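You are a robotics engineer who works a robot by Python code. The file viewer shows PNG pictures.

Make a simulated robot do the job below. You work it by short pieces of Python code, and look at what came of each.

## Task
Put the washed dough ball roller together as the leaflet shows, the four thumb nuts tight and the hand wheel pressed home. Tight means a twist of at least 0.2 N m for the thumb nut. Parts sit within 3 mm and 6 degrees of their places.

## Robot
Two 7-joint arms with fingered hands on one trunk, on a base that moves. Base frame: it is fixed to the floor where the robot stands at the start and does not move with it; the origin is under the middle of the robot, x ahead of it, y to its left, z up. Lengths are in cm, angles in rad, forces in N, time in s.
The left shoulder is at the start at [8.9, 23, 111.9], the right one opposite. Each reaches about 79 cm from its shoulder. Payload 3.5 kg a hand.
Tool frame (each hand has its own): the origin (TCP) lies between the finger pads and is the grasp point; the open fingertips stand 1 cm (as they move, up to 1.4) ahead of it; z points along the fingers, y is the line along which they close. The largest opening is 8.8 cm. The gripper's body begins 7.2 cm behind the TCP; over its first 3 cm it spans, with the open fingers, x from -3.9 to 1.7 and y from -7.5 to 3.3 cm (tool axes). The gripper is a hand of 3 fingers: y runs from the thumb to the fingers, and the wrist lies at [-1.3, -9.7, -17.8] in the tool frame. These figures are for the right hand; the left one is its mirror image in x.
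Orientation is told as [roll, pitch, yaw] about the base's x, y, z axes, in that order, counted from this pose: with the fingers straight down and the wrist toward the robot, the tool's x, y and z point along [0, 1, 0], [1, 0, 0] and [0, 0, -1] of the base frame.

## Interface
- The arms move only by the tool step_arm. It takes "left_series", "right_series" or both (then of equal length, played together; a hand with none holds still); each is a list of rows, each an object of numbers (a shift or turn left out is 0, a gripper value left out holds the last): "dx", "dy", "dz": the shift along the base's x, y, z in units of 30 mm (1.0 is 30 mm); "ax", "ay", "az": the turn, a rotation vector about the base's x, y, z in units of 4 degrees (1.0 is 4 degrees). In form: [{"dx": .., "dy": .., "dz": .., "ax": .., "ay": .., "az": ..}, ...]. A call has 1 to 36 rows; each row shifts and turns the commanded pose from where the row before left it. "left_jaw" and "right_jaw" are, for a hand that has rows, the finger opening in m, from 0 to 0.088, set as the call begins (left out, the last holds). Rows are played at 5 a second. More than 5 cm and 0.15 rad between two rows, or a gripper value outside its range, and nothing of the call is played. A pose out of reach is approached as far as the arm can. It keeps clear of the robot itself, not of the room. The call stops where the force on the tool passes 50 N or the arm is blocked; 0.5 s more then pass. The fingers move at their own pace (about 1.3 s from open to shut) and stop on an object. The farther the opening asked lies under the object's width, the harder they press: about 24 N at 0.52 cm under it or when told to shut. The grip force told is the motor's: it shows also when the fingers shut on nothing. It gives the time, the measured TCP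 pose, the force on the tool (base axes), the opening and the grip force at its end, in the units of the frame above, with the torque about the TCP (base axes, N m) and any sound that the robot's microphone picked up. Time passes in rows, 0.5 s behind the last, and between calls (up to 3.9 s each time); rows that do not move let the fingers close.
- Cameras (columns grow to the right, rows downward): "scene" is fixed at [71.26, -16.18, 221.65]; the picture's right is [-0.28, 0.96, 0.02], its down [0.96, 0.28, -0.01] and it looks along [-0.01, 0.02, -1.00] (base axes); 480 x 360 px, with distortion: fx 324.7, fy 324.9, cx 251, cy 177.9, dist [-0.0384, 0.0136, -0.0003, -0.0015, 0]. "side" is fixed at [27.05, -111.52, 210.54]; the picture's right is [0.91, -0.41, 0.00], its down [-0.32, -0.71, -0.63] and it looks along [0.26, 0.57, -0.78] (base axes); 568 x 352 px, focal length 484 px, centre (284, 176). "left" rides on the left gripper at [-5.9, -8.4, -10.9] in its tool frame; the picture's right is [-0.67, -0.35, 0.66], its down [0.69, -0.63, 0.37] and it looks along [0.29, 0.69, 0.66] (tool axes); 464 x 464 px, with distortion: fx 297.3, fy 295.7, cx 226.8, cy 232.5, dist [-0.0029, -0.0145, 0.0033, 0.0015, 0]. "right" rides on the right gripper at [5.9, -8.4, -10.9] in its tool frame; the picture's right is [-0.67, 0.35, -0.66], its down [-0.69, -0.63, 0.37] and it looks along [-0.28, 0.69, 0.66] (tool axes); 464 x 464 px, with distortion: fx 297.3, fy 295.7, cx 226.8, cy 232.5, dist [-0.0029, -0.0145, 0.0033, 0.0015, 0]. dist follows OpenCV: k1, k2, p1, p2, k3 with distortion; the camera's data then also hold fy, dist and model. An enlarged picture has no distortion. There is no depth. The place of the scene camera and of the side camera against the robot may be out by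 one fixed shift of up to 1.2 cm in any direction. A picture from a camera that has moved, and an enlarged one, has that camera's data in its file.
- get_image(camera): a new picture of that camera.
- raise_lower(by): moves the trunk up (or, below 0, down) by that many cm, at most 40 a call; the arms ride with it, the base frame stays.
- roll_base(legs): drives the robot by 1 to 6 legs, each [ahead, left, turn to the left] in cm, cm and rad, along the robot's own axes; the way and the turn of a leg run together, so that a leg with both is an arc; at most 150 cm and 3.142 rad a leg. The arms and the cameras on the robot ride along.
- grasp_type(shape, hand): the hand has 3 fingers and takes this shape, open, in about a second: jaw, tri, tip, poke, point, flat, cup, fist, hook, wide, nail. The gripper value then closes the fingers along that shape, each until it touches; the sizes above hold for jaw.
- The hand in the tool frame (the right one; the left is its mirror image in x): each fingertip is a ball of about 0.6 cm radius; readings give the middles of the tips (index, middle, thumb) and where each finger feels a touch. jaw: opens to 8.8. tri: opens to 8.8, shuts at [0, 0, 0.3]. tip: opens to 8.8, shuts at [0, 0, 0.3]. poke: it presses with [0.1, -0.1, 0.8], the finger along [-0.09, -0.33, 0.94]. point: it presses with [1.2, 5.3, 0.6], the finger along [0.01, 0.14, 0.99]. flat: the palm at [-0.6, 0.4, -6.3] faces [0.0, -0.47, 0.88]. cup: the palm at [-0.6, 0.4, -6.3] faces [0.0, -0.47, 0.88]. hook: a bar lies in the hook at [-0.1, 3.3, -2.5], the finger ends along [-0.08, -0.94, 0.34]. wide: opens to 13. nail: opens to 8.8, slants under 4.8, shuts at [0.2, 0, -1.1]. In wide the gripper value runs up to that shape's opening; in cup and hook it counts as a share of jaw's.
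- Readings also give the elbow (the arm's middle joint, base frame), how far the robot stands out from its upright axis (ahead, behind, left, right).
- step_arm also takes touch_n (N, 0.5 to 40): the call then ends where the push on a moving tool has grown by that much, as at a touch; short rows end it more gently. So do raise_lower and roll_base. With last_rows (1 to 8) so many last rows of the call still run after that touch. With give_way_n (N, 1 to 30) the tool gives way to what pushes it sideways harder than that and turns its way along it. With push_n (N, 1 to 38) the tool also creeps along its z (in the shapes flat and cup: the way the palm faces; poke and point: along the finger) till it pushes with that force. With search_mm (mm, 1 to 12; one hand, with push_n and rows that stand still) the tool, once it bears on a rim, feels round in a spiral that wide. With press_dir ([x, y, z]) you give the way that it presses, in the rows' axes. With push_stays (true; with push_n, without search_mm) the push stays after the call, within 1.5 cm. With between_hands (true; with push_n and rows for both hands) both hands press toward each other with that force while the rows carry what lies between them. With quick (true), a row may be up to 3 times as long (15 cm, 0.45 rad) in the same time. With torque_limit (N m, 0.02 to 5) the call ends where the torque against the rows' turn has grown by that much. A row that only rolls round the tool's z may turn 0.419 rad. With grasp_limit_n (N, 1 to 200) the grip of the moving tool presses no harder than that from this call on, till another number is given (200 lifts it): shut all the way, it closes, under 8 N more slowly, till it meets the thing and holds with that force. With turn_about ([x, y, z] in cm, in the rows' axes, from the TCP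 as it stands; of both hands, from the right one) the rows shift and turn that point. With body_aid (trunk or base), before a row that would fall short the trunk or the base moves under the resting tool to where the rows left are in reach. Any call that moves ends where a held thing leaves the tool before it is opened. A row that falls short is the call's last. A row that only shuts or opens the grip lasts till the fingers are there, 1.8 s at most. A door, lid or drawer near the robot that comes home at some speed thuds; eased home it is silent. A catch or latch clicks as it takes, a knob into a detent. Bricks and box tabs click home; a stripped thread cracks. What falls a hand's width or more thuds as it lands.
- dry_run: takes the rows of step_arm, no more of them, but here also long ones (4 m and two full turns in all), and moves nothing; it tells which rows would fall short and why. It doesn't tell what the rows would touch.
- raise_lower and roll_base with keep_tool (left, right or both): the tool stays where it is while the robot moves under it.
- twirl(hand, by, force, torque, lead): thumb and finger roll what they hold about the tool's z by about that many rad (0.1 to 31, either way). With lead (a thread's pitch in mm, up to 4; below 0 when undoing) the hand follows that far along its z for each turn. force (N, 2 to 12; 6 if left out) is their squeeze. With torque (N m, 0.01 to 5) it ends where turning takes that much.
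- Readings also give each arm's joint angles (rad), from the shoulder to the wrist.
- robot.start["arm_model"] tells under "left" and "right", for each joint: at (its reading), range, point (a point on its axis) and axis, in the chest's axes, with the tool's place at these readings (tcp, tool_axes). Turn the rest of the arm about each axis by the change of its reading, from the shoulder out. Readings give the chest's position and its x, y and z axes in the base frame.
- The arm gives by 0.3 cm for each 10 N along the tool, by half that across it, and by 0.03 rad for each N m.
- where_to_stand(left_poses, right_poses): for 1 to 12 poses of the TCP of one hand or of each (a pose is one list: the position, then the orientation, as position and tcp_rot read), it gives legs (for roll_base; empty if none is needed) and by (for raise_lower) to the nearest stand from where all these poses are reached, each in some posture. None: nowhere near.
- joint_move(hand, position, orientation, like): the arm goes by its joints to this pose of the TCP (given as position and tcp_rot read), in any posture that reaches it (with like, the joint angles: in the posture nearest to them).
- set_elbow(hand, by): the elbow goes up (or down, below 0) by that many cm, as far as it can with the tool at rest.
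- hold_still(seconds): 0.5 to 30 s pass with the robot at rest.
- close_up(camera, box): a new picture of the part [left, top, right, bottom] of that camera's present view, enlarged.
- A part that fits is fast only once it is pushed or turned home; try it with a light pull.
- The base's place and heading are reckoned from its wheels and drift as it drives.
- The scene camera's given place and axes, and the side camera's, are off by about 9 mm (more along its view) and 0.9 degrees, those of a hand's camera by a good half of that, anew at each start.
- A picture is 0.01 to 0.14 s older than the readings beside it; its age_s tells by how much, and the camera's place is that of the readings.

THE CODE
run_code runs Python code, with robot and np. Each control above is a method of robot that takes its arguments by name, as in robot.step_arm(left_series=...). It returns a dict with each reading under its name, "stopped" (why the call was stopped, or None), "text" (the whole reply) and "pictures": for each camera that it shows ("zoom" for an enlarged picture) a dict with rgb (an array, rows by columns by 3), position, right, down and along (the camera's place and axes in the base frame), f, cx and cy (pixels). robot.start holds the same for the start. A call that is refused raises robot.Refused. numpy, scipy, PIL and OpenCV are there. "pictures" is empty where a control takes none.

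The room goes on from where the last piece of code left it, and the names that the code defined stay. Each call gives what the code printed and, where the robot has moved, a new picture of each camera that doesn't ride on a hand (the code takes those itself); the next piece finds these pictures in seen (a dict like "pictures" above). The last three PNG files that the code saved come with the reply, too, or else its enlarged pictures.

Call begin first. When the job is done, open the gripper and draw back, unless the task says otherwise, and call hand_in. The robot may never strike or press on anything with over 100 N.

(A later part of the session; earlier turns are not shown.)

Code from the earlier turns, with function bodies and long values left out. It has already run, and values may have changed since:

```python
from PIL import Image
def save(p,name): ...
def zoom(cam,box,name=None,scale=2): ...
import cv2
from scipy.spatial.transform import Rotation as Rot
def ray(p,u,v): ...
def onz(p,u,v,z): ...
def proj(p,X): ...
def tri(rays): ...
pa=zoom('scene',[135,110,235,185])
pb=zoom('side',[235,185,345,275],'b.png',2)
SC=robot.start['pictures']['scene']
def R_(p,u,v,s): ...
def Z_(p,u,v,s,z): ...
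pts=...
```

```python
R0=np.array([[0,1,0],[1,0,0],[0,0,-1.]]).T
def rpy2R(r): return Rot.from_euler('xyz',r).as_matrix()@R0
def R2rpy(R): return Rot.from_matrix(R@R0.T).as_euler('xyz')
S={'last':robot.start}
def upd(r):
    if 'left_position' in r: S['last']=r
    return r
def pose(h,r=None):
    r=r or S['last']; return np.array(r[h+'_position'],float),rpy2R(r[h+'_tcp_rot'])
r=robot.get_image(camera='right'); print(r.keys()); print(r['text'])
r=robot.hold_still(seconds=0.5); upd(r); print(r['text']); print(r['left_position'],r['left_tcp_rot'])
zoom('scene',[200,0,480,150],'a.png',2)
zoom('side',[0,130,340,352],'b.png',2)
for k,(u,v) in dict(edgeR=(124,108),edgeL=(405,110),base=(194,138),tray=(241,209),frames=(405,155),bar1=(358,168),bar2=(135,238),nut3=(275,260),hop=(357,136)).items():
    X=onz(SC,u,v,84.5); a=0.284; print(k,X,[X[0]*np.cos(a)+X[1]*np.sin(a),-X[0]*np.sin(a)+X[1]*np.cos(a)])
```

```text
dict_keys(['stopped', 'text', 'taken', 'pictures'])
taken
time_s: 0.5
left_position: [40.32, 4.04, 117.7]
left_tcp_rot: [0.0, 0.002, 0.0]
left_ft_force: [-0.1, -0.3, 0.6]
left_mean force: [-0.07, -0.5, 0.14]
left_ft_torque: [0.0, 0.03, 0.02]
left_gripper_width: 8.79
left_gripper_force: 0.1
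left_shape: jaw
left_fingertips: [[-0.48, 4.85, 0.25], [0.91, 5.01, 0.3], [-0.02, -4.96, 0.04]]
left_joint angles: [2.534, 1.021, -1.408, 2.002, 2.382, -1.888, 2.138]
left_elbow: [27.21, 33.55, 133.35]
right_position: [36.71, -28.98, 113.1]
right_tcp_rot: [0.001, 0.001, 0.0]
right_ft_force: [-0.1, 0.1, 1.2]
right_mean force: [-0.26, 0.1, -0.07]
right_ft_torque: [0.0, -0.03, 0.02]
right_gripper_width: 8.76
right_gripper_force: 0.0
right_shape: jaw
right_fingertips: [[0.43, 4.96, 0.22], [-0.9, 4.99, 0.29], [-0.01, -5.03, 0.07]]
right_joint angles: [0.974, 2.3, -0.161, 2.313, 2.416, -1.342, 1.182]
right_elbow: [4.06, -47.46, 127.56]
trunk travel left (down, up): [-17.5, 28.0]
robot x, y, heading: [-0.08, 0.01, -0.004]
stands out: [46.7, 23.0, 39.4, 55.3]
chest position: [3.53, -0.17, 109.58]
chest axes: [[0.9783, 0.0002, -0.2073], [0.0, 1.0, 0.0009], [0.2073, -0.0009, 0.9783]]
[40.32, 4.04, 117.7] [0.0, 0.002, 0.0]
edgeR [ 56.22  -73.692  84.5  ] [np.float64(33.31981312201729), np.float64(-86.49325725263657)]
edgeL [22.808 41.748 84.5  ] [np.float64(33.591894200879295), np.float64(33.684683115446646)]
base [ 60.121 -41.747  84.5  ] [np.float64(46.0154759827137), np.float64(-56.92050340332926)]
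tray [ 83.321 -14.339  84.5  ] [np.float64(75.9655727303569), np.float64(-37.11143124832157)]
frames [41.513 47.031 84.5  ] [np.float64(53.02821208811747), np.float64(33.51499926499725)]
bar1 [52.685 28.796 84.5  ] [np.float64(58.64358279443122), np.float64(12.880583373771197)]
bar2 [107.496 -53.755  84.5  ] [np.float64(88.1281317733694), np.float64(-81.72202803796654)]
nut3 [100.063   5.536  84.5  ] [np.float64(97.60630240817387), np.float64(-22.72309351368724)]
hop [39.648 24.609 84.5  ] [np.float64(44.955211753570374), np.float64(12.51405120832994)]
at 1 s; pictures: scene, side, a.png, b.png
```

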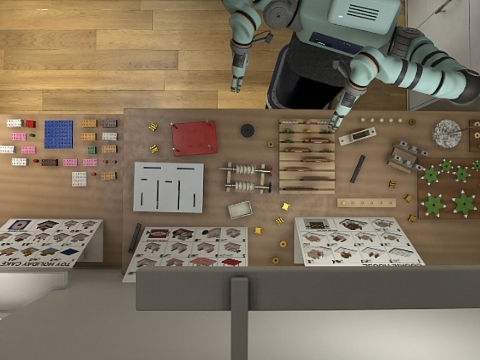

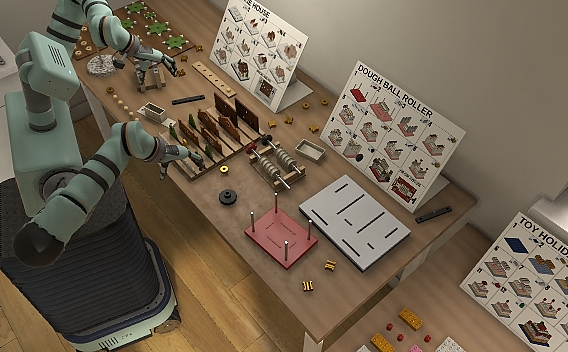

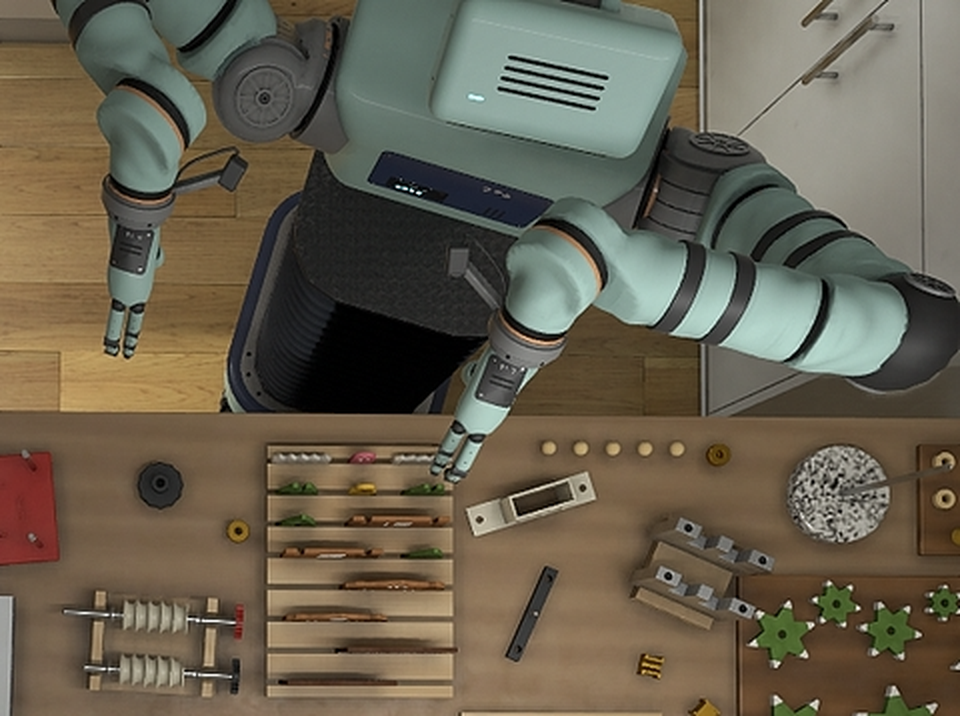

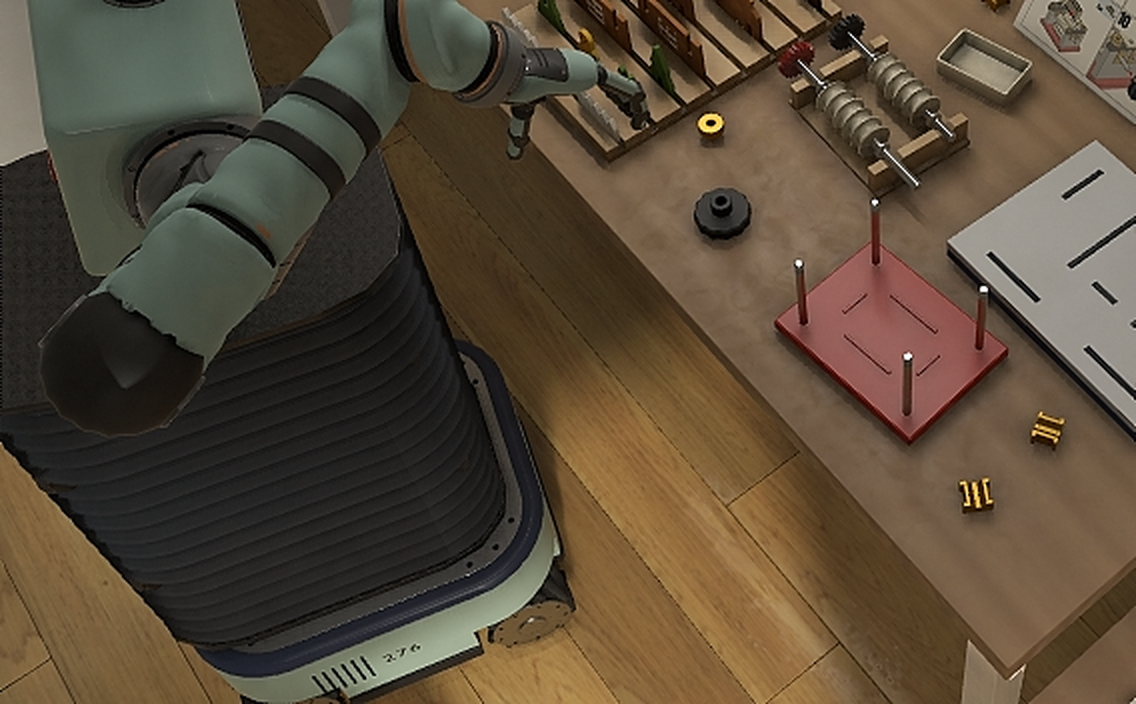

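```python
r=upd(robot.roll_base(legs=[[0,0,0.288],[0,-45,0]])); print(r['text'])
```

```text
time_s: 4.7
left_position: [50.82, -28.14, 117.9]
left_tcp_rot: [0.003, 0.0, 0.299]
left_ft_force: [0.9, -0.3, 0.2]
left_ft_torque: [0.05, 0.0, 0.0]
left_gripper_width: 8.79
left_gripper_force: 0.0
left_shape: jaw
left_fingertips: [[-0.48, 4.85, 0.25], [0.91, 5.01, 0.3], [-0.02, -4.96, 0.04]]
left_joint angles: [2.536, 1.023, -1.408, 2.004, 2.384, -1.888, 2.136]
left_elbow: [29.58, -3.47, 133.49]
right_position: [57.14, -60.88, 112.94]
right_tcp_rot: [0.002, 0.003, 0.298]
right_ft_force: [0.2, -0.6, 0.0]
right_ft_torque: [-0.01, -0.01, 0.01]
right_gripper_width: 8.77
right_gripper_force: 0.2
right_shape: jaw
right_fingertips: [[0.43, 4.96, 0.22], [-0.9, 4.99, 0.29], [-0.01, -5.03, 0.07]]
right_joint angles: [0.977, 2.3, -0.164, 2.314, 2.414, -1.342, 1.18]
right_elbow: [31.2, -87.96, 127.84]
trunk travel left (down, up): [-17.5, 28.0]
robot x, y, heading: [13.25, -44.04, 0.306]
stands out: [46.7, 26.4, 39.3, 55.4]
chest position: [16.74, -42.98, 109.4]
chest axes: [[0.9351, 0.2874, -0.2073], [-0.2934, 0.956, 0.002], [0.1988, 0.0589, 0.9783]]
at 5 s; pictures: scene, side
```

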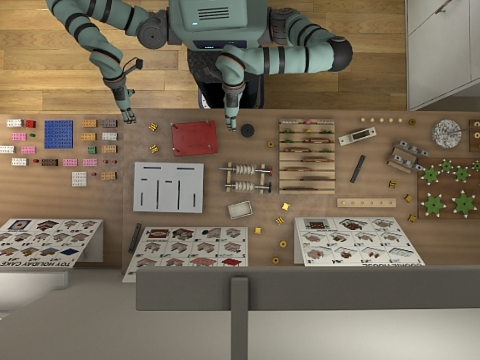

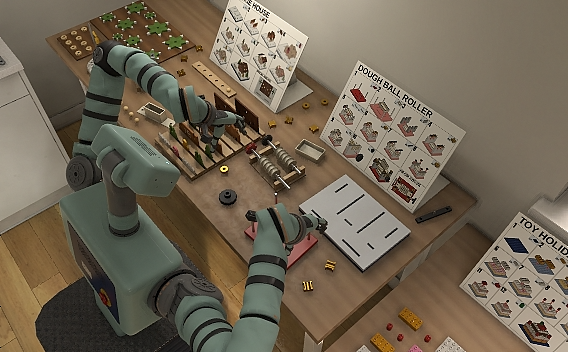

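```python
def Rz(a): return Rot.from_euler('z',a).as_matrix()
def Ry(a): return Rot.from_euler('y',a).as_matrix()
def Rx(a): return Rot.from_euler('x',a).as_matrix()
D=np.pi/180
S['a']=-0.284; S['t']=np.zeros(3)      # W = Rz(a) B + t
def b2w(p): return Rz(S['a'])@np.array(p,float)+S['t']
def w2b(p): return Rz(-S['a'])@(np.array(p,float)-S['t'])
def wpose(h,r=None):
    p,R=pose(h,r); return b2w(p),Rz(S['a'])@R
def ori(yaw=0,pitch=0,roll=0):
    # degrees; pitch, roll about the hand's own level axes before the yaw; pitch<0 points the fingers forward
    return Rz(yaw*D)@Ry(pitch*D)@Rx(roll*D)@R0
def rows_between(p0,Ra,p1,Rb,step=3.0,astep=0.12,n=None,ease=True):
    dp=Rz(-S['a'])@(np.array(p1,float)-p0); rv=Rz(-S['a'])@Rot.from_matrix(Rb@Ra.T).as_rotvec()
    if n is None: n=max(1,int(np.ceil(max(np.linalg.norm(dp)/step,np.linalg.norm(rv)/astep))))
    return [dict(dx=dp[0]/3/n,dy=dp[1]/3/n,dz=dp[2]/3/n,ax=rv[0]/(4*D)/n,ay=rv[1]/(4*D)/n,az=rv[2]/(4*D)/n) for _ in range(n)]
def brief(h,r=None):
    r=r or S['last']; p,R=wpose(h,r); e=Rot.from_matrix(R@R0.T).as_euler('xyz')/D
    F=Rz(S['a'])@np.array(r.get(h+'_mean force',r[h+'_ft_force']))
    T=Rz(S['a'])@np.array(r[h+'_ft_torque'])
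    extra=[l for l in r['text'].split('\n') if not l.startswith(('left_','right_','time_s','trunk travel','robot x','stands out','chest '))]
    print(h,'p',np.round(p,2),'rpy',np.round(e,1),'F',np.round(F,1),'T',np.round(T,2),'w',r[h+'_gripper_width'],'g',r[h+'_gripper_force'],'| stop:',r['stopped'],*extra)
def dry(h,wps):
    p,R=wpose(h); rows=[]
    for q,Q in wps:
        rows+=rows_between(p,R,q,Q,n=2); p,R=np.array(q,float),Q
    r=robot.dry_run(**{h+'_series':rows}); return r['text']
def move(h,p=None,R=None,jaw=None,step=3.0,astep=0.12,quiet=False,tail=0,**kw):
    p0,Ra=wpose(h); p=p0 if p is None else np.array(p,float); R=Ra if R is None else R
    rows=rows_between(p0,Ra,p,R,step,astep)+[{'dx':0}]*tail
    while rows:
        a={h+'_series':rows[:36]}; rows=rows[36:]
        if jaw is not None: a[h+'_jaw']=jaw/100
        r=upd(robot.step_arm(**a,**kw))
        if r['stopped']: break
    if not quiet or r['stopped']: brief(h)
    return r
brief('left');brief('right')
r=robot.get_image(camera='right');p=r['pictures']['right']
P,R=pose('right')
print(R.T@(p['position']-P),R.T@np.array([p['right'],p['down'],p['along']]).T)
r=robot.get_image(camera='left');p=r['pictures']['left']
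P,R=pose('left')
print(R.T@(p['position']-P),R.T@np.array([p['right'],p['down'],p['along']]).T)
for w in [([50,-70,108],ori(0)),([50,-60,108],ori(60)),([50,-60,108],ori(90)),([55,-60,108],ori(-40)),([60,-60,112],ori(0,-30))]:
    print(w[0],dry('right',[w]))
```

```text
left p [ 40.9  -41.25 117.9 ] rpy [0.2 0.  0.9] F [ 0.8 -0.5  0.2] T [ 0.05 -0.01  0.  ] w 8.79 g 0.0 | stop: None
right p [ 37.79 -74.45 112.94] rpy [0.1 0.2 0.8] F [ 0.  -0.6  0. ] T [-0.01 -0.01  0.01] w 8.77 g 0.2 | stop: None
[  6.057  -8.306 -11.033] [[-0.67  -0.686 -0.284]
 [ 0.349 -0.629  0.695]
 [-0.655  0.366  0.661]]
[ -6.02   -8.406 -10.868] [[-0.67   0.686  0.285]
 [-0.349 -0.629  0.694]
 [ 0.656  0.366  0.661]]
[50, -70, 108] every row is in reach
right fingertips at the last pose, as now bent (base frame): [[71.9, -51.1, 108.1], [72.4, -52.4, 108.0], [62.5, -54.4, 108.2]]
[50, -60, 108] every row is in reach
right fingertips at the last pose, as now bent (base frame): [[65.2, -38.5, 108.1], [66.6, -38.7, 108.0], [63.3, -48.2, 108.2]]
[50, -60, 108] every row is in reach
right fingertips at the last pose, as now bent (base frame): [[62.7, -38.8, 108.1], [64.0, -38.3, 108.0], [65.9, -48.2, 108.2]]
[55, -60, 108] every row is in reach
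right fingertips at the last pose, as now bent (base frame): [[74.0, -43.5, 108.1], [73.5, -44.8, 108.0], [64.7, -40.0, 108.2]]
[60, -60, 112] every row is in reach
right fingertips at the last pose, as now bent (base frame): [[78.1, -38.9, 114.6], [78.7, -40.2, 114.5], [70.0, -41.8, 109.7]]
at 5 s; pictures: scene, side
```

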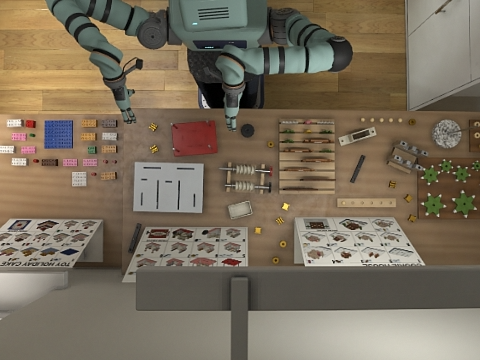

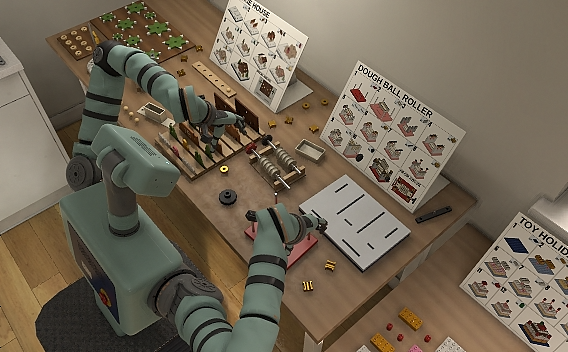

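```python
move('left',[38,-12,118],ori(0))
CAMP={'right':np.array([5.9,-8.4,-10.9]),'left':np.array([-5.9,-8.4,-10.9])}
CAMR={'right':np.array([[-0.67,0.349,-0.655],[-0.686,-0.629,0.366],[-0.284,0.695,0.661]]).T,'left':np.array([[-0.67,-0.349,0.656],[0.686,-0.629,0.366],[0.285,0.694,0.661]]).T}
def lookpose(h,P,R,d,px=(227,232)):
    v=np.array([(px[0]-226.8)/297.3,(px[1]-232.5)/295.7,1]); v/=np.linalg.norm(v)
    return np.array(P,float)-d*(R@CAMR[h]@v)-R@CAMP[h]
def snap(c,box=None):
    if box is None: p=robot.get_image(camera=c)['pictures'][c]
    else: p=robot.close_up(camera=c,box=[float(b) for b in box])['pictures']['zoom']
    p=dict(p); p['cam']=c; p['a']=S['a']; p['t']=S['t'].copy()
    if c in('left','right'): p['tool']=wpose(c); p['toolb']=pose(c)
    return p
CAL={'right':[],'left':[]}
tgt=np.array([60,-63,86.])
plan=[(ori(-30),42,(170,170)),(ori(0),40,(150,170)),(ori(0,20),36,(150,200)),(ori(30,10,-15),38,(170,150)),(ori(60),40,(160,160)),(ori(90,15),36,(130,230)),(ori(90,0,15),40,(230,120)),(ori(45,25,15),36,(160,180))]
for R,d,px in plan:
    q=lookpose('right',tgt,R,d,px); print(q,dry('right',[(q,R)]).split('\n')[0])
```

```text
left p [ 37.72 -11.73 118.4 ] rpy [-0.3 -0.1 -0.2] F [ 0.2 -0.1  0.7] T [-0.   -0.01  0.05] w 8.79 g 0.1 | stop: None left joints allow a turn about the tool's z of: [0.873, -0.873]
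[ 37.917 -56.55  103.729] every row is in reach
[ 40.406 -70.193 103.665] every row is in reach
[ 51.579 -67.669 106.603] every row is in reach
[ 46.448 -74.725 104.449] every row is in reach
[ 55.823 -84.672 102.369] every row is in reach
[ 63.844 -69.387 107.299] every row is in reach
[ 66.767 -89.668  92.823] right hand would fall short: row 2 (row 2: the arm is stretched; short by 8.2 cm and 0.332 rad; no clear posture reaches the last pose from here; it does with the base 20.0 cm ahead and 0.0 to the left; with body_aid the robot looks for a place from which the rows are in reach)
[ 59.55  -76.383 104.787] every row is in reach
at 8 s; pictures: scene, side
```

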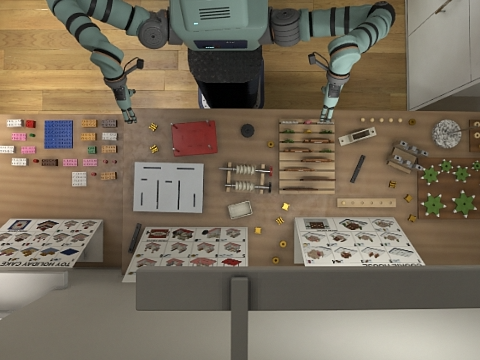

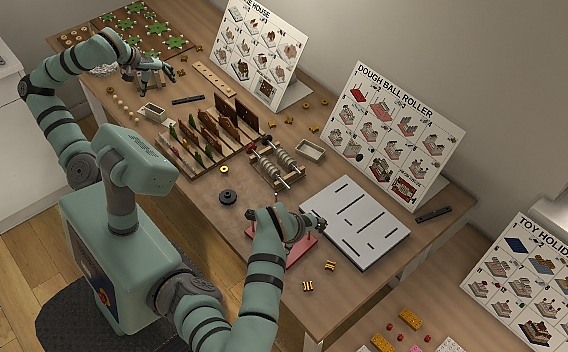

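```python
def settle(): return upd(robot.hold_still(seconds=0.5))
def mosaic(ims,name,cols=3,size=None):
    ims=[Image.fromarray(i) if isinstance(i,np.ndarray) else i for i in ims]
    if size: ims=[i.resize(size,Image.LANCZOS) for i in ims]
    w=max(i.width for i in ims);h=max(i.height for i in ims);rows=(len(ims)+cols-1)//cols
    M=Image.new('RGB',(w*min(cols,len(ims)),h*rows))
    for k,i in enumerate(ims): M.paste(i,((k%cols)*w,(k//cols)*h))
    M.save(name)
for k,(R,d,px) in enumerate(plan):
    if k==6: R,d,px=ori(80,10,-10),42,(170,170)
    q=lookpose('right',tgt,R,d,px); q[2]=max(q[2],105)
    move('right',q,R,quiet=True); settle(); brief('right')
    CAL['right'].append(snap('right'))
mosaic([p['rgb'] for p in CAL['right']],'a.png')
```

```text
right p [ 37.75 -56.45 105.24] rpy [ -0.1   0.  -29.9] F [ 0.3 -0.3  0.1] T [0.02 0.04 0.01] w 8.77 g 0.0 | stop: None
right p [ 40.38 -70.47 104.89] rpy [-0.1 -0.2 -0.3] F [-0.4 -0.1 -0. ] T [-0.02  0.02 -0.01] w 8.77 g 0.1 | stop: None
right p [ 51.71 -67.29 106.72] rpy [-0.1 20.1 -0.1] F [0.3 0.3 0.2] T [0. 0. 0.] w 8.81 g 0.0 | stop: None
right p [ 46.59 -74.86 104.84] rpy [-14.6  10.   30.1] F [ 0.  -0.1 -0.4] T [-0.04  0.    0.  ] w 8.81 g 0.2 | stop: None
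right p [ 55.66 -84.82 105.1 ] rpy [-0.1 -0.2 60. ] F [-0.  -0.1 -0.1] T [-0.01 -0.01  0.01] w 8.81 g 0.1 | stop: None
right p [ 63.78 -69.31 107.1 ] rpy [ 0.2 15.1 89.7] F [ 0.1  0.2 -0.1] T [0.   0.04 0.01] w 8.81 g 0.2 | stop: None
right p [ 58.95 -82.06 108.06] rpy [-10.4  10.3  80.3] F [ 0.4 -0.  -0.1] T [ 0.02 -0.04  0.  ] w 8.81 g 0.0 | stop: None
right p [ 59.42 -76.37 105.13] rpy [15.  24.8 45.1] F [ 0.3 -0.3 -0.3] T [-0.    0.03  0.  ] w 8.81 g 0.1 | stop: None
at 29 s; pictures: scene, side, a.png
```

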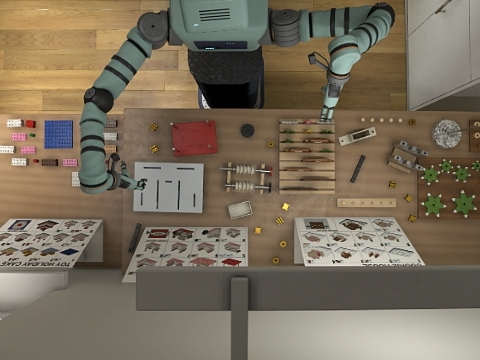

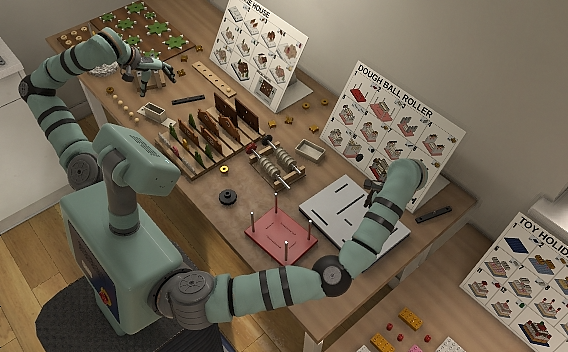

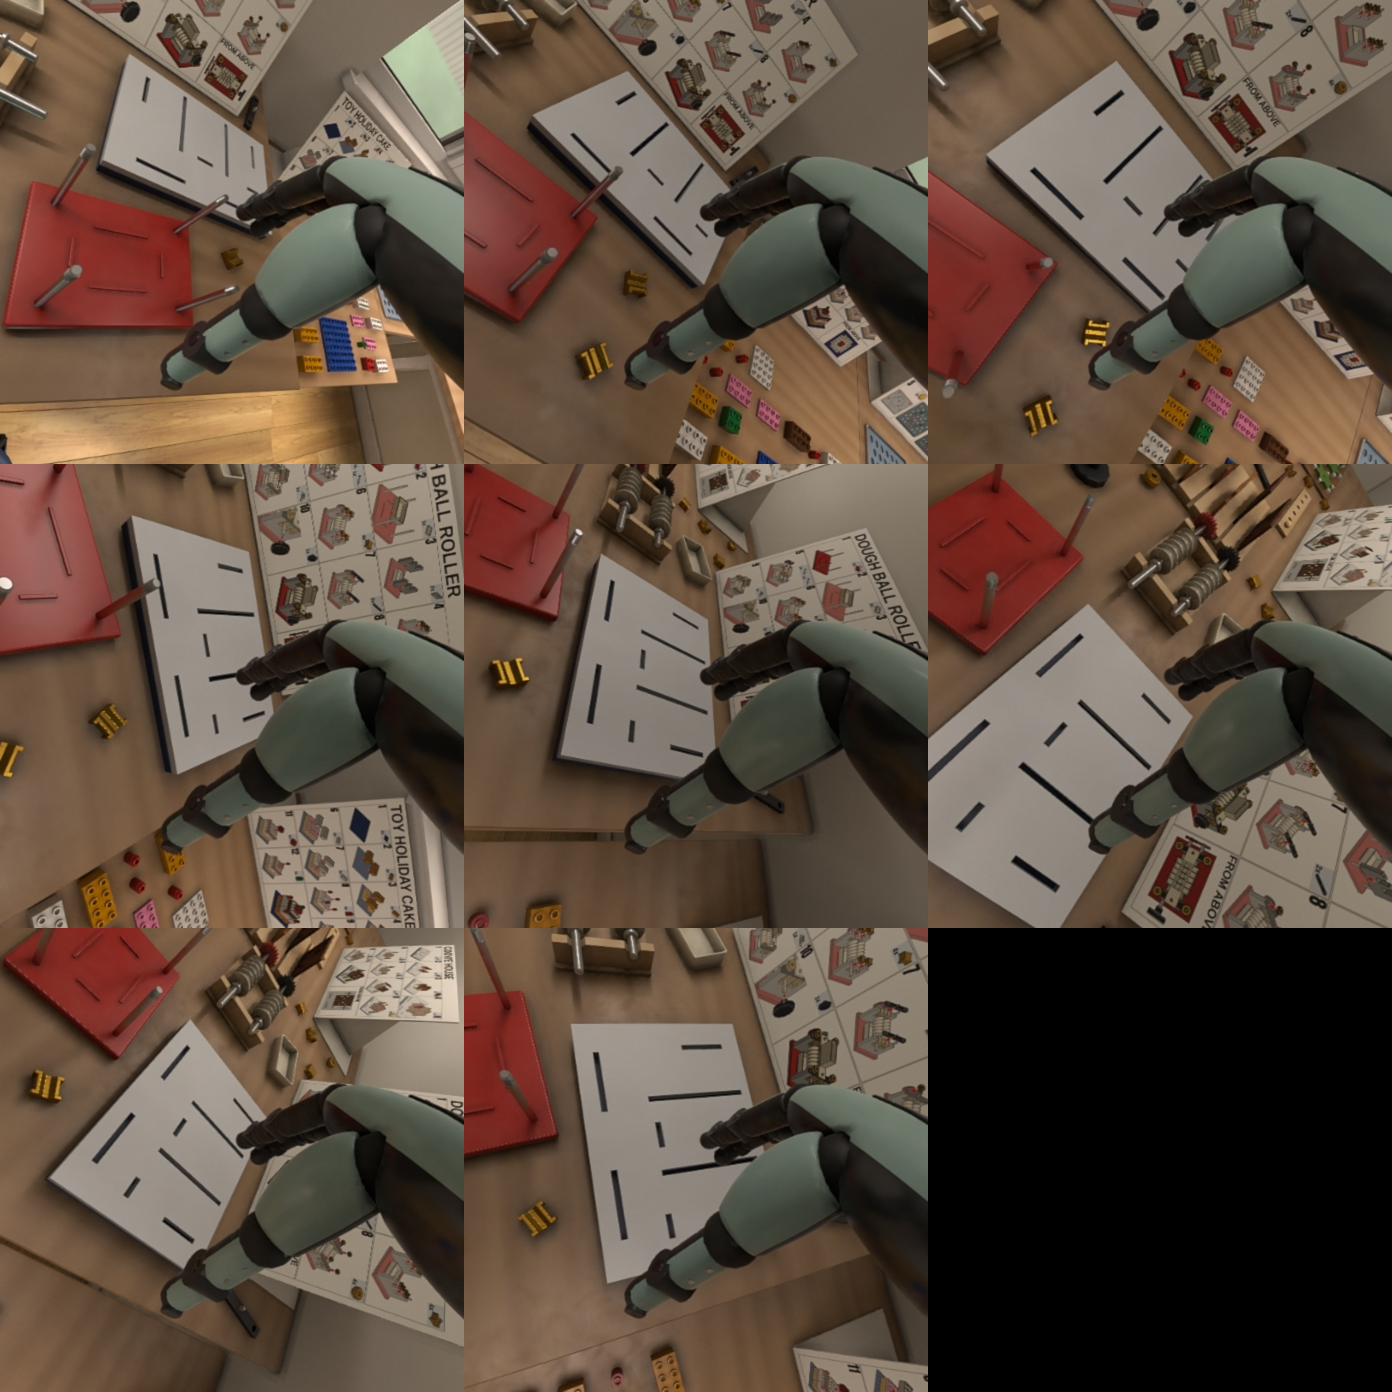

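```python
def brief(h,r=None):
    r=r or S['last']; p,R=wpose(h,r); e=Rot.from_matrix(R@R0.T).as_euler('xyz')/D
    F=Rz(S['a'])@np.array(r.get(h+'_mean force',r[h+'_ft_force']))
    T=Rz(S['a'])@np.array(r[h+'_ft_torque'])
    extra=[l for l in r['text'].split('\n') if not l.startswith(('left_','right_','time_s','trunk travel','robot x','stands out','chest ')) and 'joints allow' not in l]
    print(h,'p',np.round(p,2),'rpy',np.round(e,1),'F',np.round(F,1),'T',np.round(T,2),'w',r[h+'_gripper_width'],'g',r[h+'_gripper_force'],'elb',np.round(b2w(r[h+'_elbow'])),'| stop:',r['stopped'],*extra)
brief('right'); print(S['last']['right_joint angles'])
move('right',[36,-88,114],ori(20)); print(S['last']['right_joint angles'])
FIX=[snap('scene',[125,150,215,220]),snap('side',[295,170,415,275])]
tgt=np.array([62,-60,86.])
planL=[(ori(0),40,(300,170)),(ori(-30),42,(300,170)),(ori(-30,20),38,(310,200)),(ori(-60,10,15),40,(290,150)),(ori(-90),40,(300,160)),(ori(-80,20),36,(330,230)),(ori(-45,25,-15),36,(300,180)),(ori(-10,20,10),38,(300,180))]
for R,d,px in planL:
    q=lookpose('left',tgt,R,d,px); q[2]=max(q[2],106); print(q,dry('left',[(q,R)]).split('\n')[0])
```

```text
right p [ 59.42 -76.37 105.13] rpy [15.  24.8 45.1] F [ 0.3 -0.3 -0.3] T [-0.    0.03  0.  ] w 8.81 g 0.1 elb [ 35. -85. 114.] | stop: None
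[1.641, 1.033, -0.815, 0.929, 2.581, -2.384, 0.6]
right p [ 36.18 -87.86 114.02] rpy [ 0.4 -0.3 20. ] F [-0.3 -0.4  1. ] T [-0.    0.03 -0.05] w 8.81 g 0.1 elb [ -1. -94. 125.] | stop: None
[1.398, 2.443, -0.897, 2.019, 2.744, -1.346, 0.136]
[ 42.206 -53.15  106.   ] every row is in reach
[ 47.086 -43.425 106.   ] every row is in reach
[ 57.118 -51.297 108.673] every row is in reach
[ 55.837 -42.37  106.433] every row is in reach
[ 69.72  -39.598 106.   ] left hand would fall short: row 2 (row 2: the arm is stretched; short by 3.6 cm and 0.122 rad; no clear posture reaches the last pose from here; it does with the base 10.0 cm ahead and 0.0 to the left; it does with the tool turned by [0.157, -0.506, 0.0] rad about the base axes; with body_aid the robot looks for a place from which the rows are in reach)
[ 65.552 -55.301 107.911] left hand would fall short: row 2 (row 2: the arm is stretched; short by 7.2 cm and 0.192 rad; no clear posture reaches the last pose from here; it does with the base 20.0 cm ahead and 0.0 to the left; with body_aid the robot looks for a place from which the rows are in reach)
[ 62.271 -46.567 106.   ] left hand would fall short: row 2 (row 2: the arm is stretched; short by 1.2 cm and 0.017 rad; no clear posture reaches the last pose from here; it does with the base 10.0 cm ahead and 0.0 to the left; it does with the tool turned by [0.157, -0.489, -0.07] rad about the base axes; with body_aid the robot looks for a place from which the rows are in reach)
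[ 51.942 -55.198 108.455] every row is in reach
at 31 s; pictures: scene, side, 072_zoom.png, 073_zoom.png
```

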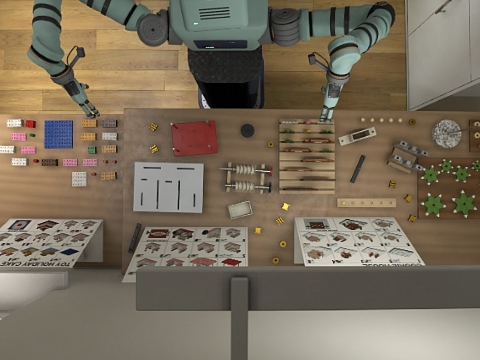

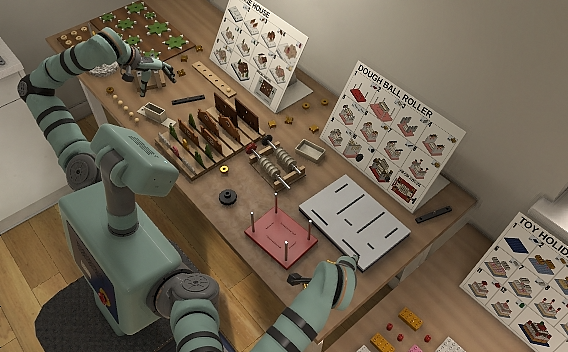

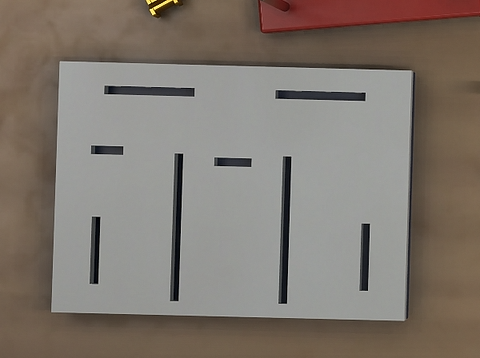

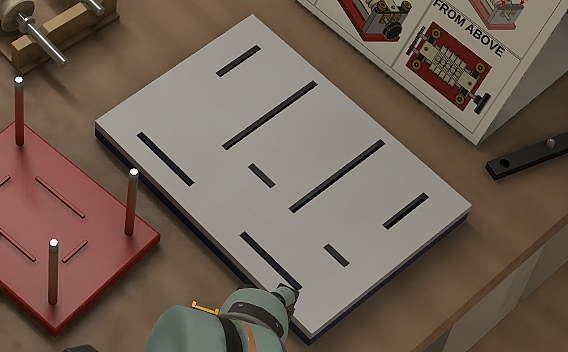

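```python
posesL=[([42.2,-53,106],ori(0)),([47,-43.4,106],ori(-30)),([57,-51,108.7],ori(-30,20)),([55.8,-42.4,106.4],ori(-60,10,15)),([62,-38,107],ori(-85)),([57,-48,108],ori(-80,20)),([55,-46,107],ori(-45,25,-15)),([52,-55,108.5],ori(-10,20,10))]
move('left',[40,-45,112],ori(0),quiet=True)
for q,R in posesL:
    t=dry('left',[(q,R)]).split('\n')[0]
    if 'every row' not in t: print('skip',q,t); continue
    move('left',q,R,quiet=True); settle(); brief('left')
    CAL['left'].append(snap('left'))
move('left',[40,-30,116],ori(0))
mosaic([p['rgb'] for p in CAL['left']],'a.png')
```

```text
left p [ 42.32 -53.18 106.05] rpy [-0.1 -0.2 -0.1] F [ 0.4  0.1 -0.2] T [0.01 0.03 0.  ] w 8.79 g 0.1 elb [ 33. -23. 130.] | stop: None
left p [ 47.19 -43.12 106.15] rpy [  0.   -0.3 -29.7] F [-0.1  0.3  0. ] T [-0.   -0.01  0.01] w 8.79 g 0.1 elb [ 34.  -9. 122.] | stop: None
left p [ 56.85 -51.17 108.73] rpy [ -0.3  20.2 -30.5] F [0.4 0.2 0. ] T [ 0.02 -0.01  0.  ] w 8.79 g 0.1 elb [ 38. -26. 122.] | stop: None
left p [ 55.83 -42.29 106.34] rpy [ 15.1  10.  -59.6] F [0.4 0.3 0.2] T [ 0.01  0.02 -0.03] w 8.79 g 0.1 elb [ 37. -13. 119.] | stop: None
left p [ 62.07 -37.84 106.88] rpy [ -0.2  -0.1 -85.1] F [ 0.2 -0.   0.3] T [0.01 0.03 0.02] w 8.79 g 0.0 elb [ 38. -15. 115.] | stop: None
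left p [ 57.07 -48.14 108.15] rpy [  0.1  20.2 -80. ] F [ 0.1  0.  -0.1] T [-0.02 -0.01 -0.03] w 8.79 g 0.0 elb [ 38. -25. 119.] | stop: None
left p [ 54.84 -46.07 106.92] rpy [-15.   25.1 -45.3] F [ 0.5 -0.   0.2] T [0.01 0.03 0.01] w 8.79 g 0.1 elb [ 38. -20. 120.] | stop: None
left p [ 51.93 -54.87 108.49] rpy [ 10.   19.8 -10. ] F [-0.1 -0.4 -0.1] T [ 0.04 -0.03  0.04] w 8.79 g 0.0 elb [ 35. -31. 126.] | stop: None
left p [ 40.18 -30.2  116.24] rpy [-0.2 -0.2 -0. ] F [ 0.7 -0.3  1.3] T [-0.01  0.    0.01] w 8.79 g 0.1 elb [ 21.  -2. 130.] | stop: None
at 54 s; pictures: scene, side, a.png
```

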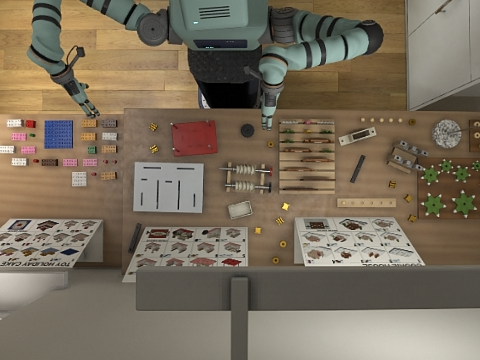

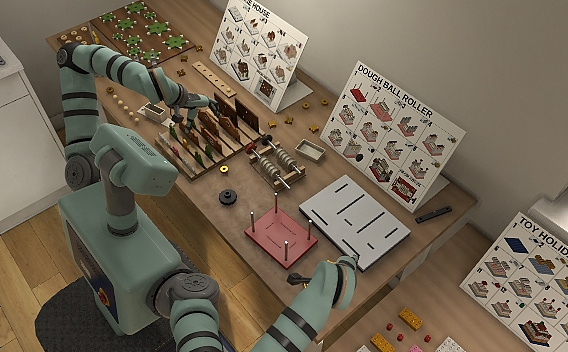

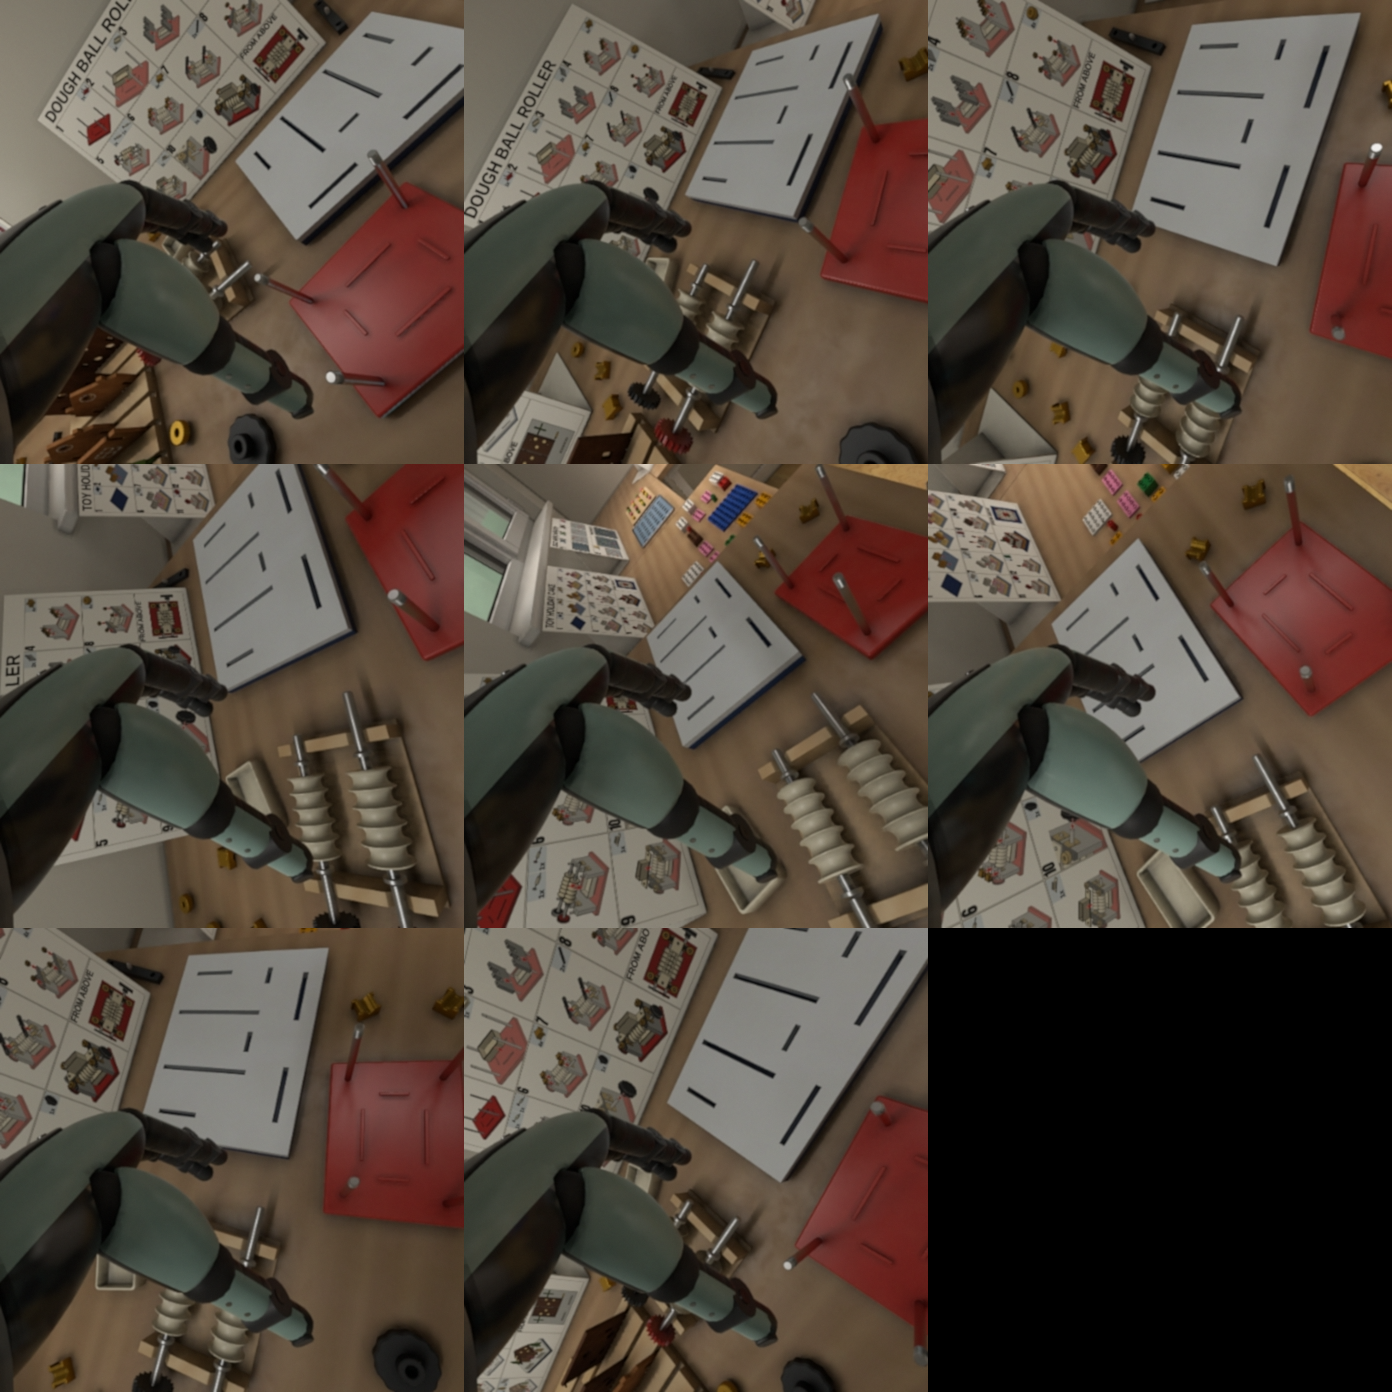

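```python
from scipy.optimize import least_squares
from scipy import ndimage as ndi
DEL={c:np.zeros(6) for c in ['left','right','scene','side']}   # camera-frame corrections: rotvec, shift
A0=-0.284
def camW(p,dl=None):
    c=p['cam']; dl=DEL[c] if dl is None else dl
    Rm=np.array([p['right'],p['down'],p['along']],float).T
    U,_,Vt=np.linalg.svd(Rm); Rm=U@Vt
    o=np.array(p['position'],float)+Rm@dl[3:]; Rm=Rm@Rot.from_rotvec(dl[:3]).as_matrix()
    if c in('scene','side'): return Rz(A0)@o,Rz(A0)@Rm
    return Rz(p['a'])@o+p['t'],Rz(p['a'])@Rm
def pj(p,X,dl=None):
    o,Rm=camW(p,dl); c=(np.asarray(X,float)-o)@Rm
    x=c[...,0]/c[...,2]; y=c[...,1]/c[...,2]
    if p.get('dist') is not None:
        k1,k2,p1,p2,k3=p['dist']; r2=x*x+y*y; g=1+k1*r2+k2*r2*r2+k3*r2**3
        x,y=x*g+2*p1*x*y+p2*(r2+2*x*x), y*g+p1*(r2+2*y*y)+2*p2*x*y
    return np.stack([x*p['f']+p['cx'],y*(p.get('fy') or p['f'])+p['cy']],-1)
def rw(p,u,v,s=1):
    u=(u+.5)/s-.5; v=(v+.5)/s-.5
    f=p['f']; fy=p.get('fy') or f
    if p.get('dist') is not None:
        K=np.array([[f,0,p['cx']],[0,fy,p['cy']],[0,0,1.]])
        x,y=cv2.undistortPoints(np.array([[[u,v]]],float),K,np.array(p['dist'],float))[0,0]
    else: x,y=(u-p['cx'])/f,(v-p['cy'])/fy
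    o,Rm=camW(p); d=Rm@np.array([x,y,1]); return o,d/np.linalg.norm(d)
def atz(p,u,v,z,s=1):
    o,d=rw(p,u,v,s); return o+d*(z-o[2])/d[2]
def plane_img(p,O,e1,e2,w,h,ppc):
    # picture of the plane O + a*e1 (right) + b*e2 (down), centred on O, w x h cm
    a=(np.arange(int(round(w*ppc)))+.5)/ppc-w/2; b=(np.arange(int(round(h*ppc)))+.5)/ppc-h/2
    X=np.array(O,float)+a[None,:,None]*np.array(e1,float)+b[:,None,None]*np.array(e2,float)
    uv=pj(p,X).astype(np.float32)
    return cv2.remap(np.ascontiguousarray(p['rgb']),uv[...,0],uv[...,1],cv2.INTER_CUBIC),X
def ortho(p,c,w,h,ppc):   # as the robot sees it from above: up=+X, right=-Y
    return plane_img(p,c,[0,-1,0],[-1,0,0],w,h,ppc)
FIX=[snap('scene',[125,150,215,220]),snap('side',[295,170,415,275])]
ims=[ortho(p,[66,-67.5,86.5],34,26,10)[0] for p in FIX+CAL['right']+CAL['left']]
mosaic(ims,'a.png',cols=4)
```

```text
at 54 s; pictures: a.png
```

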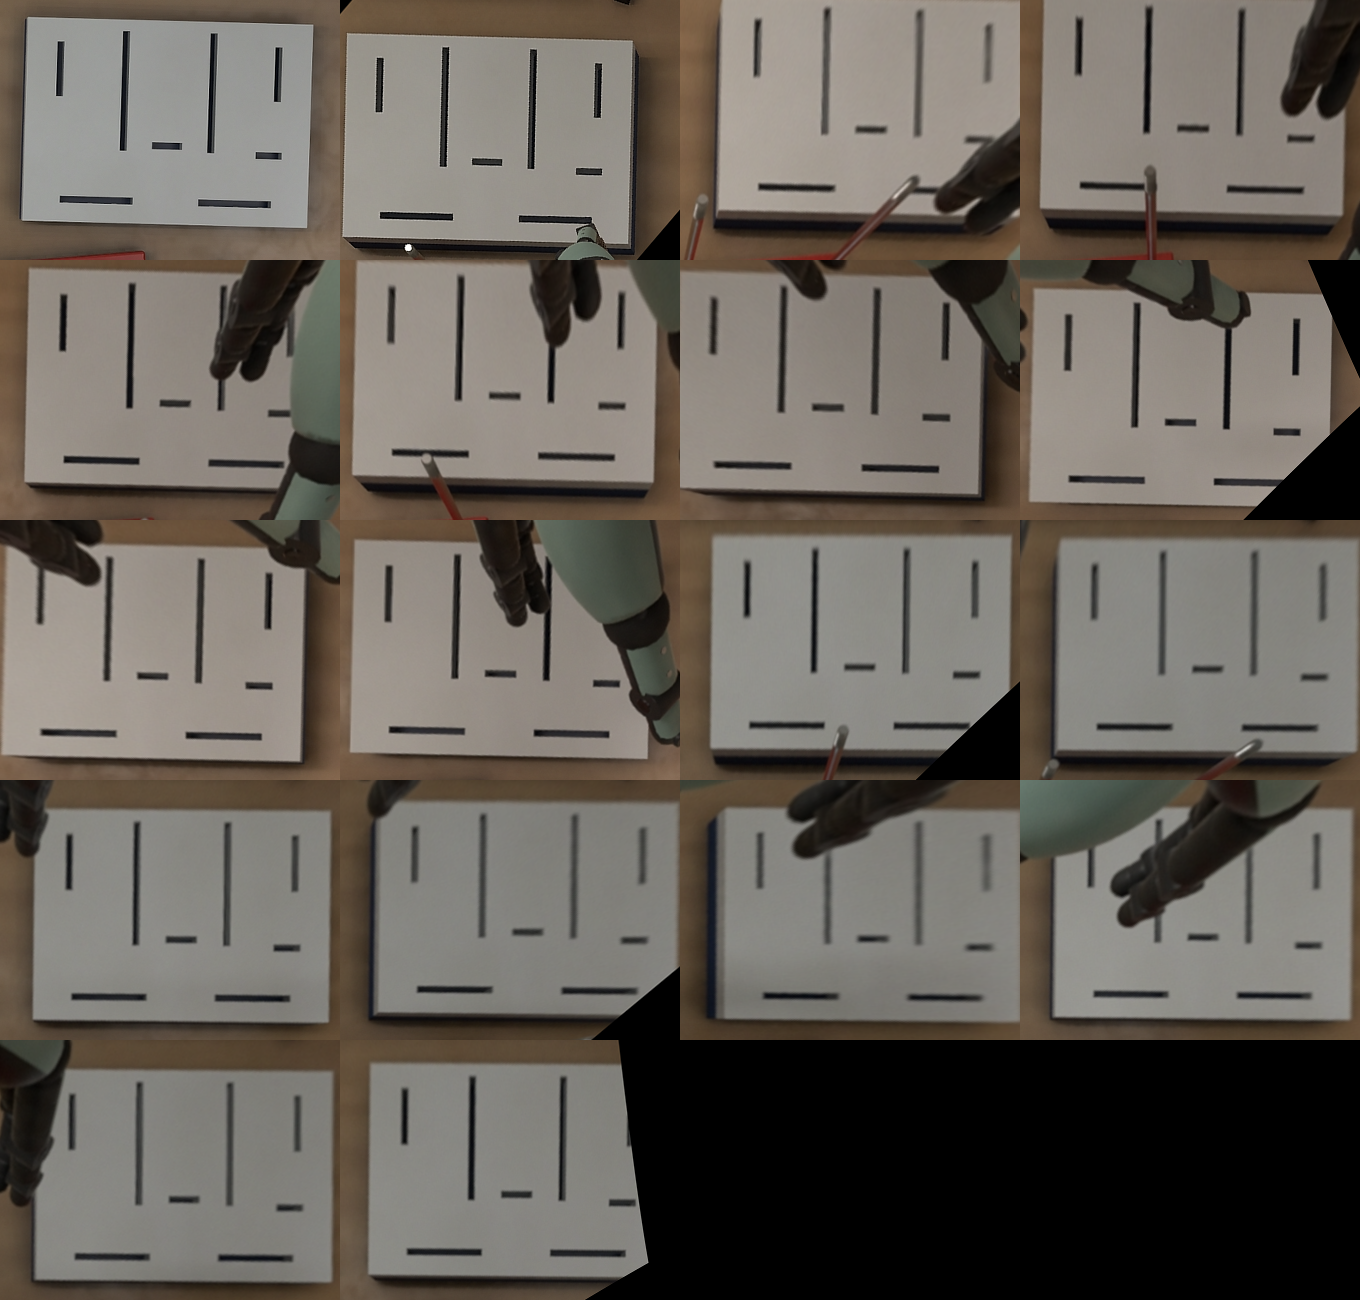

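```python
def slots(p,z,ppc=20):
    im,X=ortho(p,[66,-67.5,z],36,28,ppc)
    g=im.astype(np.float32).mean(2); g=cv2.GaussianBlur(g,(0,0),1)
    bg=cv2.morphologyEx(g,cv2.MORPH_CLOSE,np.ones((int(1.5*ppc),)*2,np.uint8))
    d=1-g/np.maximum(bg,1)
    lab,n=ndi.label(d>0.17); out=[]
    for i,sl in enumerate(ndi.find_objects(lab)):
        m=lab==i+1
        if m.sum()<0.8*ppc*ppc: continue
        ring=cv2.dilate(m.astype(np.uint8),np.ones((17,17),np.uint8)).astype(bool)&~cv2.dilate(m.astype(np.uint8),np.ones((9,9),np.uint8)).astype(bool)
        if g[ring].min()<0.72*np.median(g[ring]): continue
        lv=np.percentile(d[m],60); w=np.clip((d-0.3*lv)/(0.35*lv),0,1)*cv2.dilate(m.astype(np.uint8),np.ones((5,5),np.uint8))
        c=(X*w[...,None]).sum((0,1))/w.sum()
        sx=np.sqrt((w*(X[...,0]-c[0])**2).sum()/w.sum()*12); sy=np.sqrt((w*(X[...,1]-c[1])**2).sum()/w.sum()*12)
        if min(sx,sy)>1.1: continue
        out.append((c,sx,sy))
    return out
ref=slots(FIX[0],88.0)
for s in ref: print(s[0],round(s[1],2),round(s[2],2))
def match_slots(p,z,refs,tol=2.8):
    o=[]
    for c,sx,sy in slots(p,z):
        for j,(c0,x0,y0) in enumerate(refs):
            if np.linalg.norm((c-c0)[:2])<tol and abs(max(sx,sy)-max(x0,y0))<0.07*max(x0,y0)+0.15 and (sx>sy)==(x0>y0): o.append((j,pj(p,c)))
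    return o
OBS=[]  # (picture, point id, uv)
for p in FIX+CAL['right']+CAL['left']:
    o=match_slots(p,88.0,ref); print(p['cam'],[j for j,_ in o]); OBS+=[(p,j,uv) for j,uv in o]
```

```text
[ 67.646 -85.442  88.   ] 27.58 0.12
[ 66.028 -52.456  88.   ] 19.48 0.89
[ 69.853 -62.67   88.   ] 11.8 0.74
[ 69.609 -71.331  88.   ] 11.82 0.75
[ 72.037 -56.28   88.   ] 5.38 0.68
[ 71.453 -77.836  88.   ] 5.38 0.7
[ 64.386 -66.848  88.   ] 0.69 2.97
[ 63.415 -76.895  88.   ] 0.69 2.57
[ 59.04  -59.854  88.   ] 0.72 7.2
[ 58.675 -73.525  88.   ] 0.71 7.22
[ 52.366 -72.451  88.   ] 0.87 2.46
scene [0, 1, 2, 3, 4, 5, 6, 7, 8, 9, 10]
side [2, 3, 4, 5, 6, 7, 8]
right [2, 3, 4, 5, 6, 8]
right [2, 3, 4, 6, 7, 9]
right [2, 4, 6, 8]
right [2, 4, 5, 6, 7, 9]
right [3, 4, 6, 7, 8, 9]
right [2, 4, 5, 6, 7, 8]
right [3, 5, 6, 7, 8, 9]
right [2, 4, 6, 7, 8, 9]
left [2, 3, 4, 5, 6, 7, 8]
left [2, 3, 4, 5, 6, 7, 8, 9]
left [2, 3, 4, 5, 6, 7, 8, 9]
left [2, 3, 4, 5, 6, 7, 8]
left [3, 4, 5, 6, 7, 8, 9]
left [5, 6, 7, 8, 9]
left [2, 3, 4, 5, 6, 7, 8, 9]
left [2, 3, 4, 6, 8, 9]
at 54 s; pictures: none, as the robot has not moved
```

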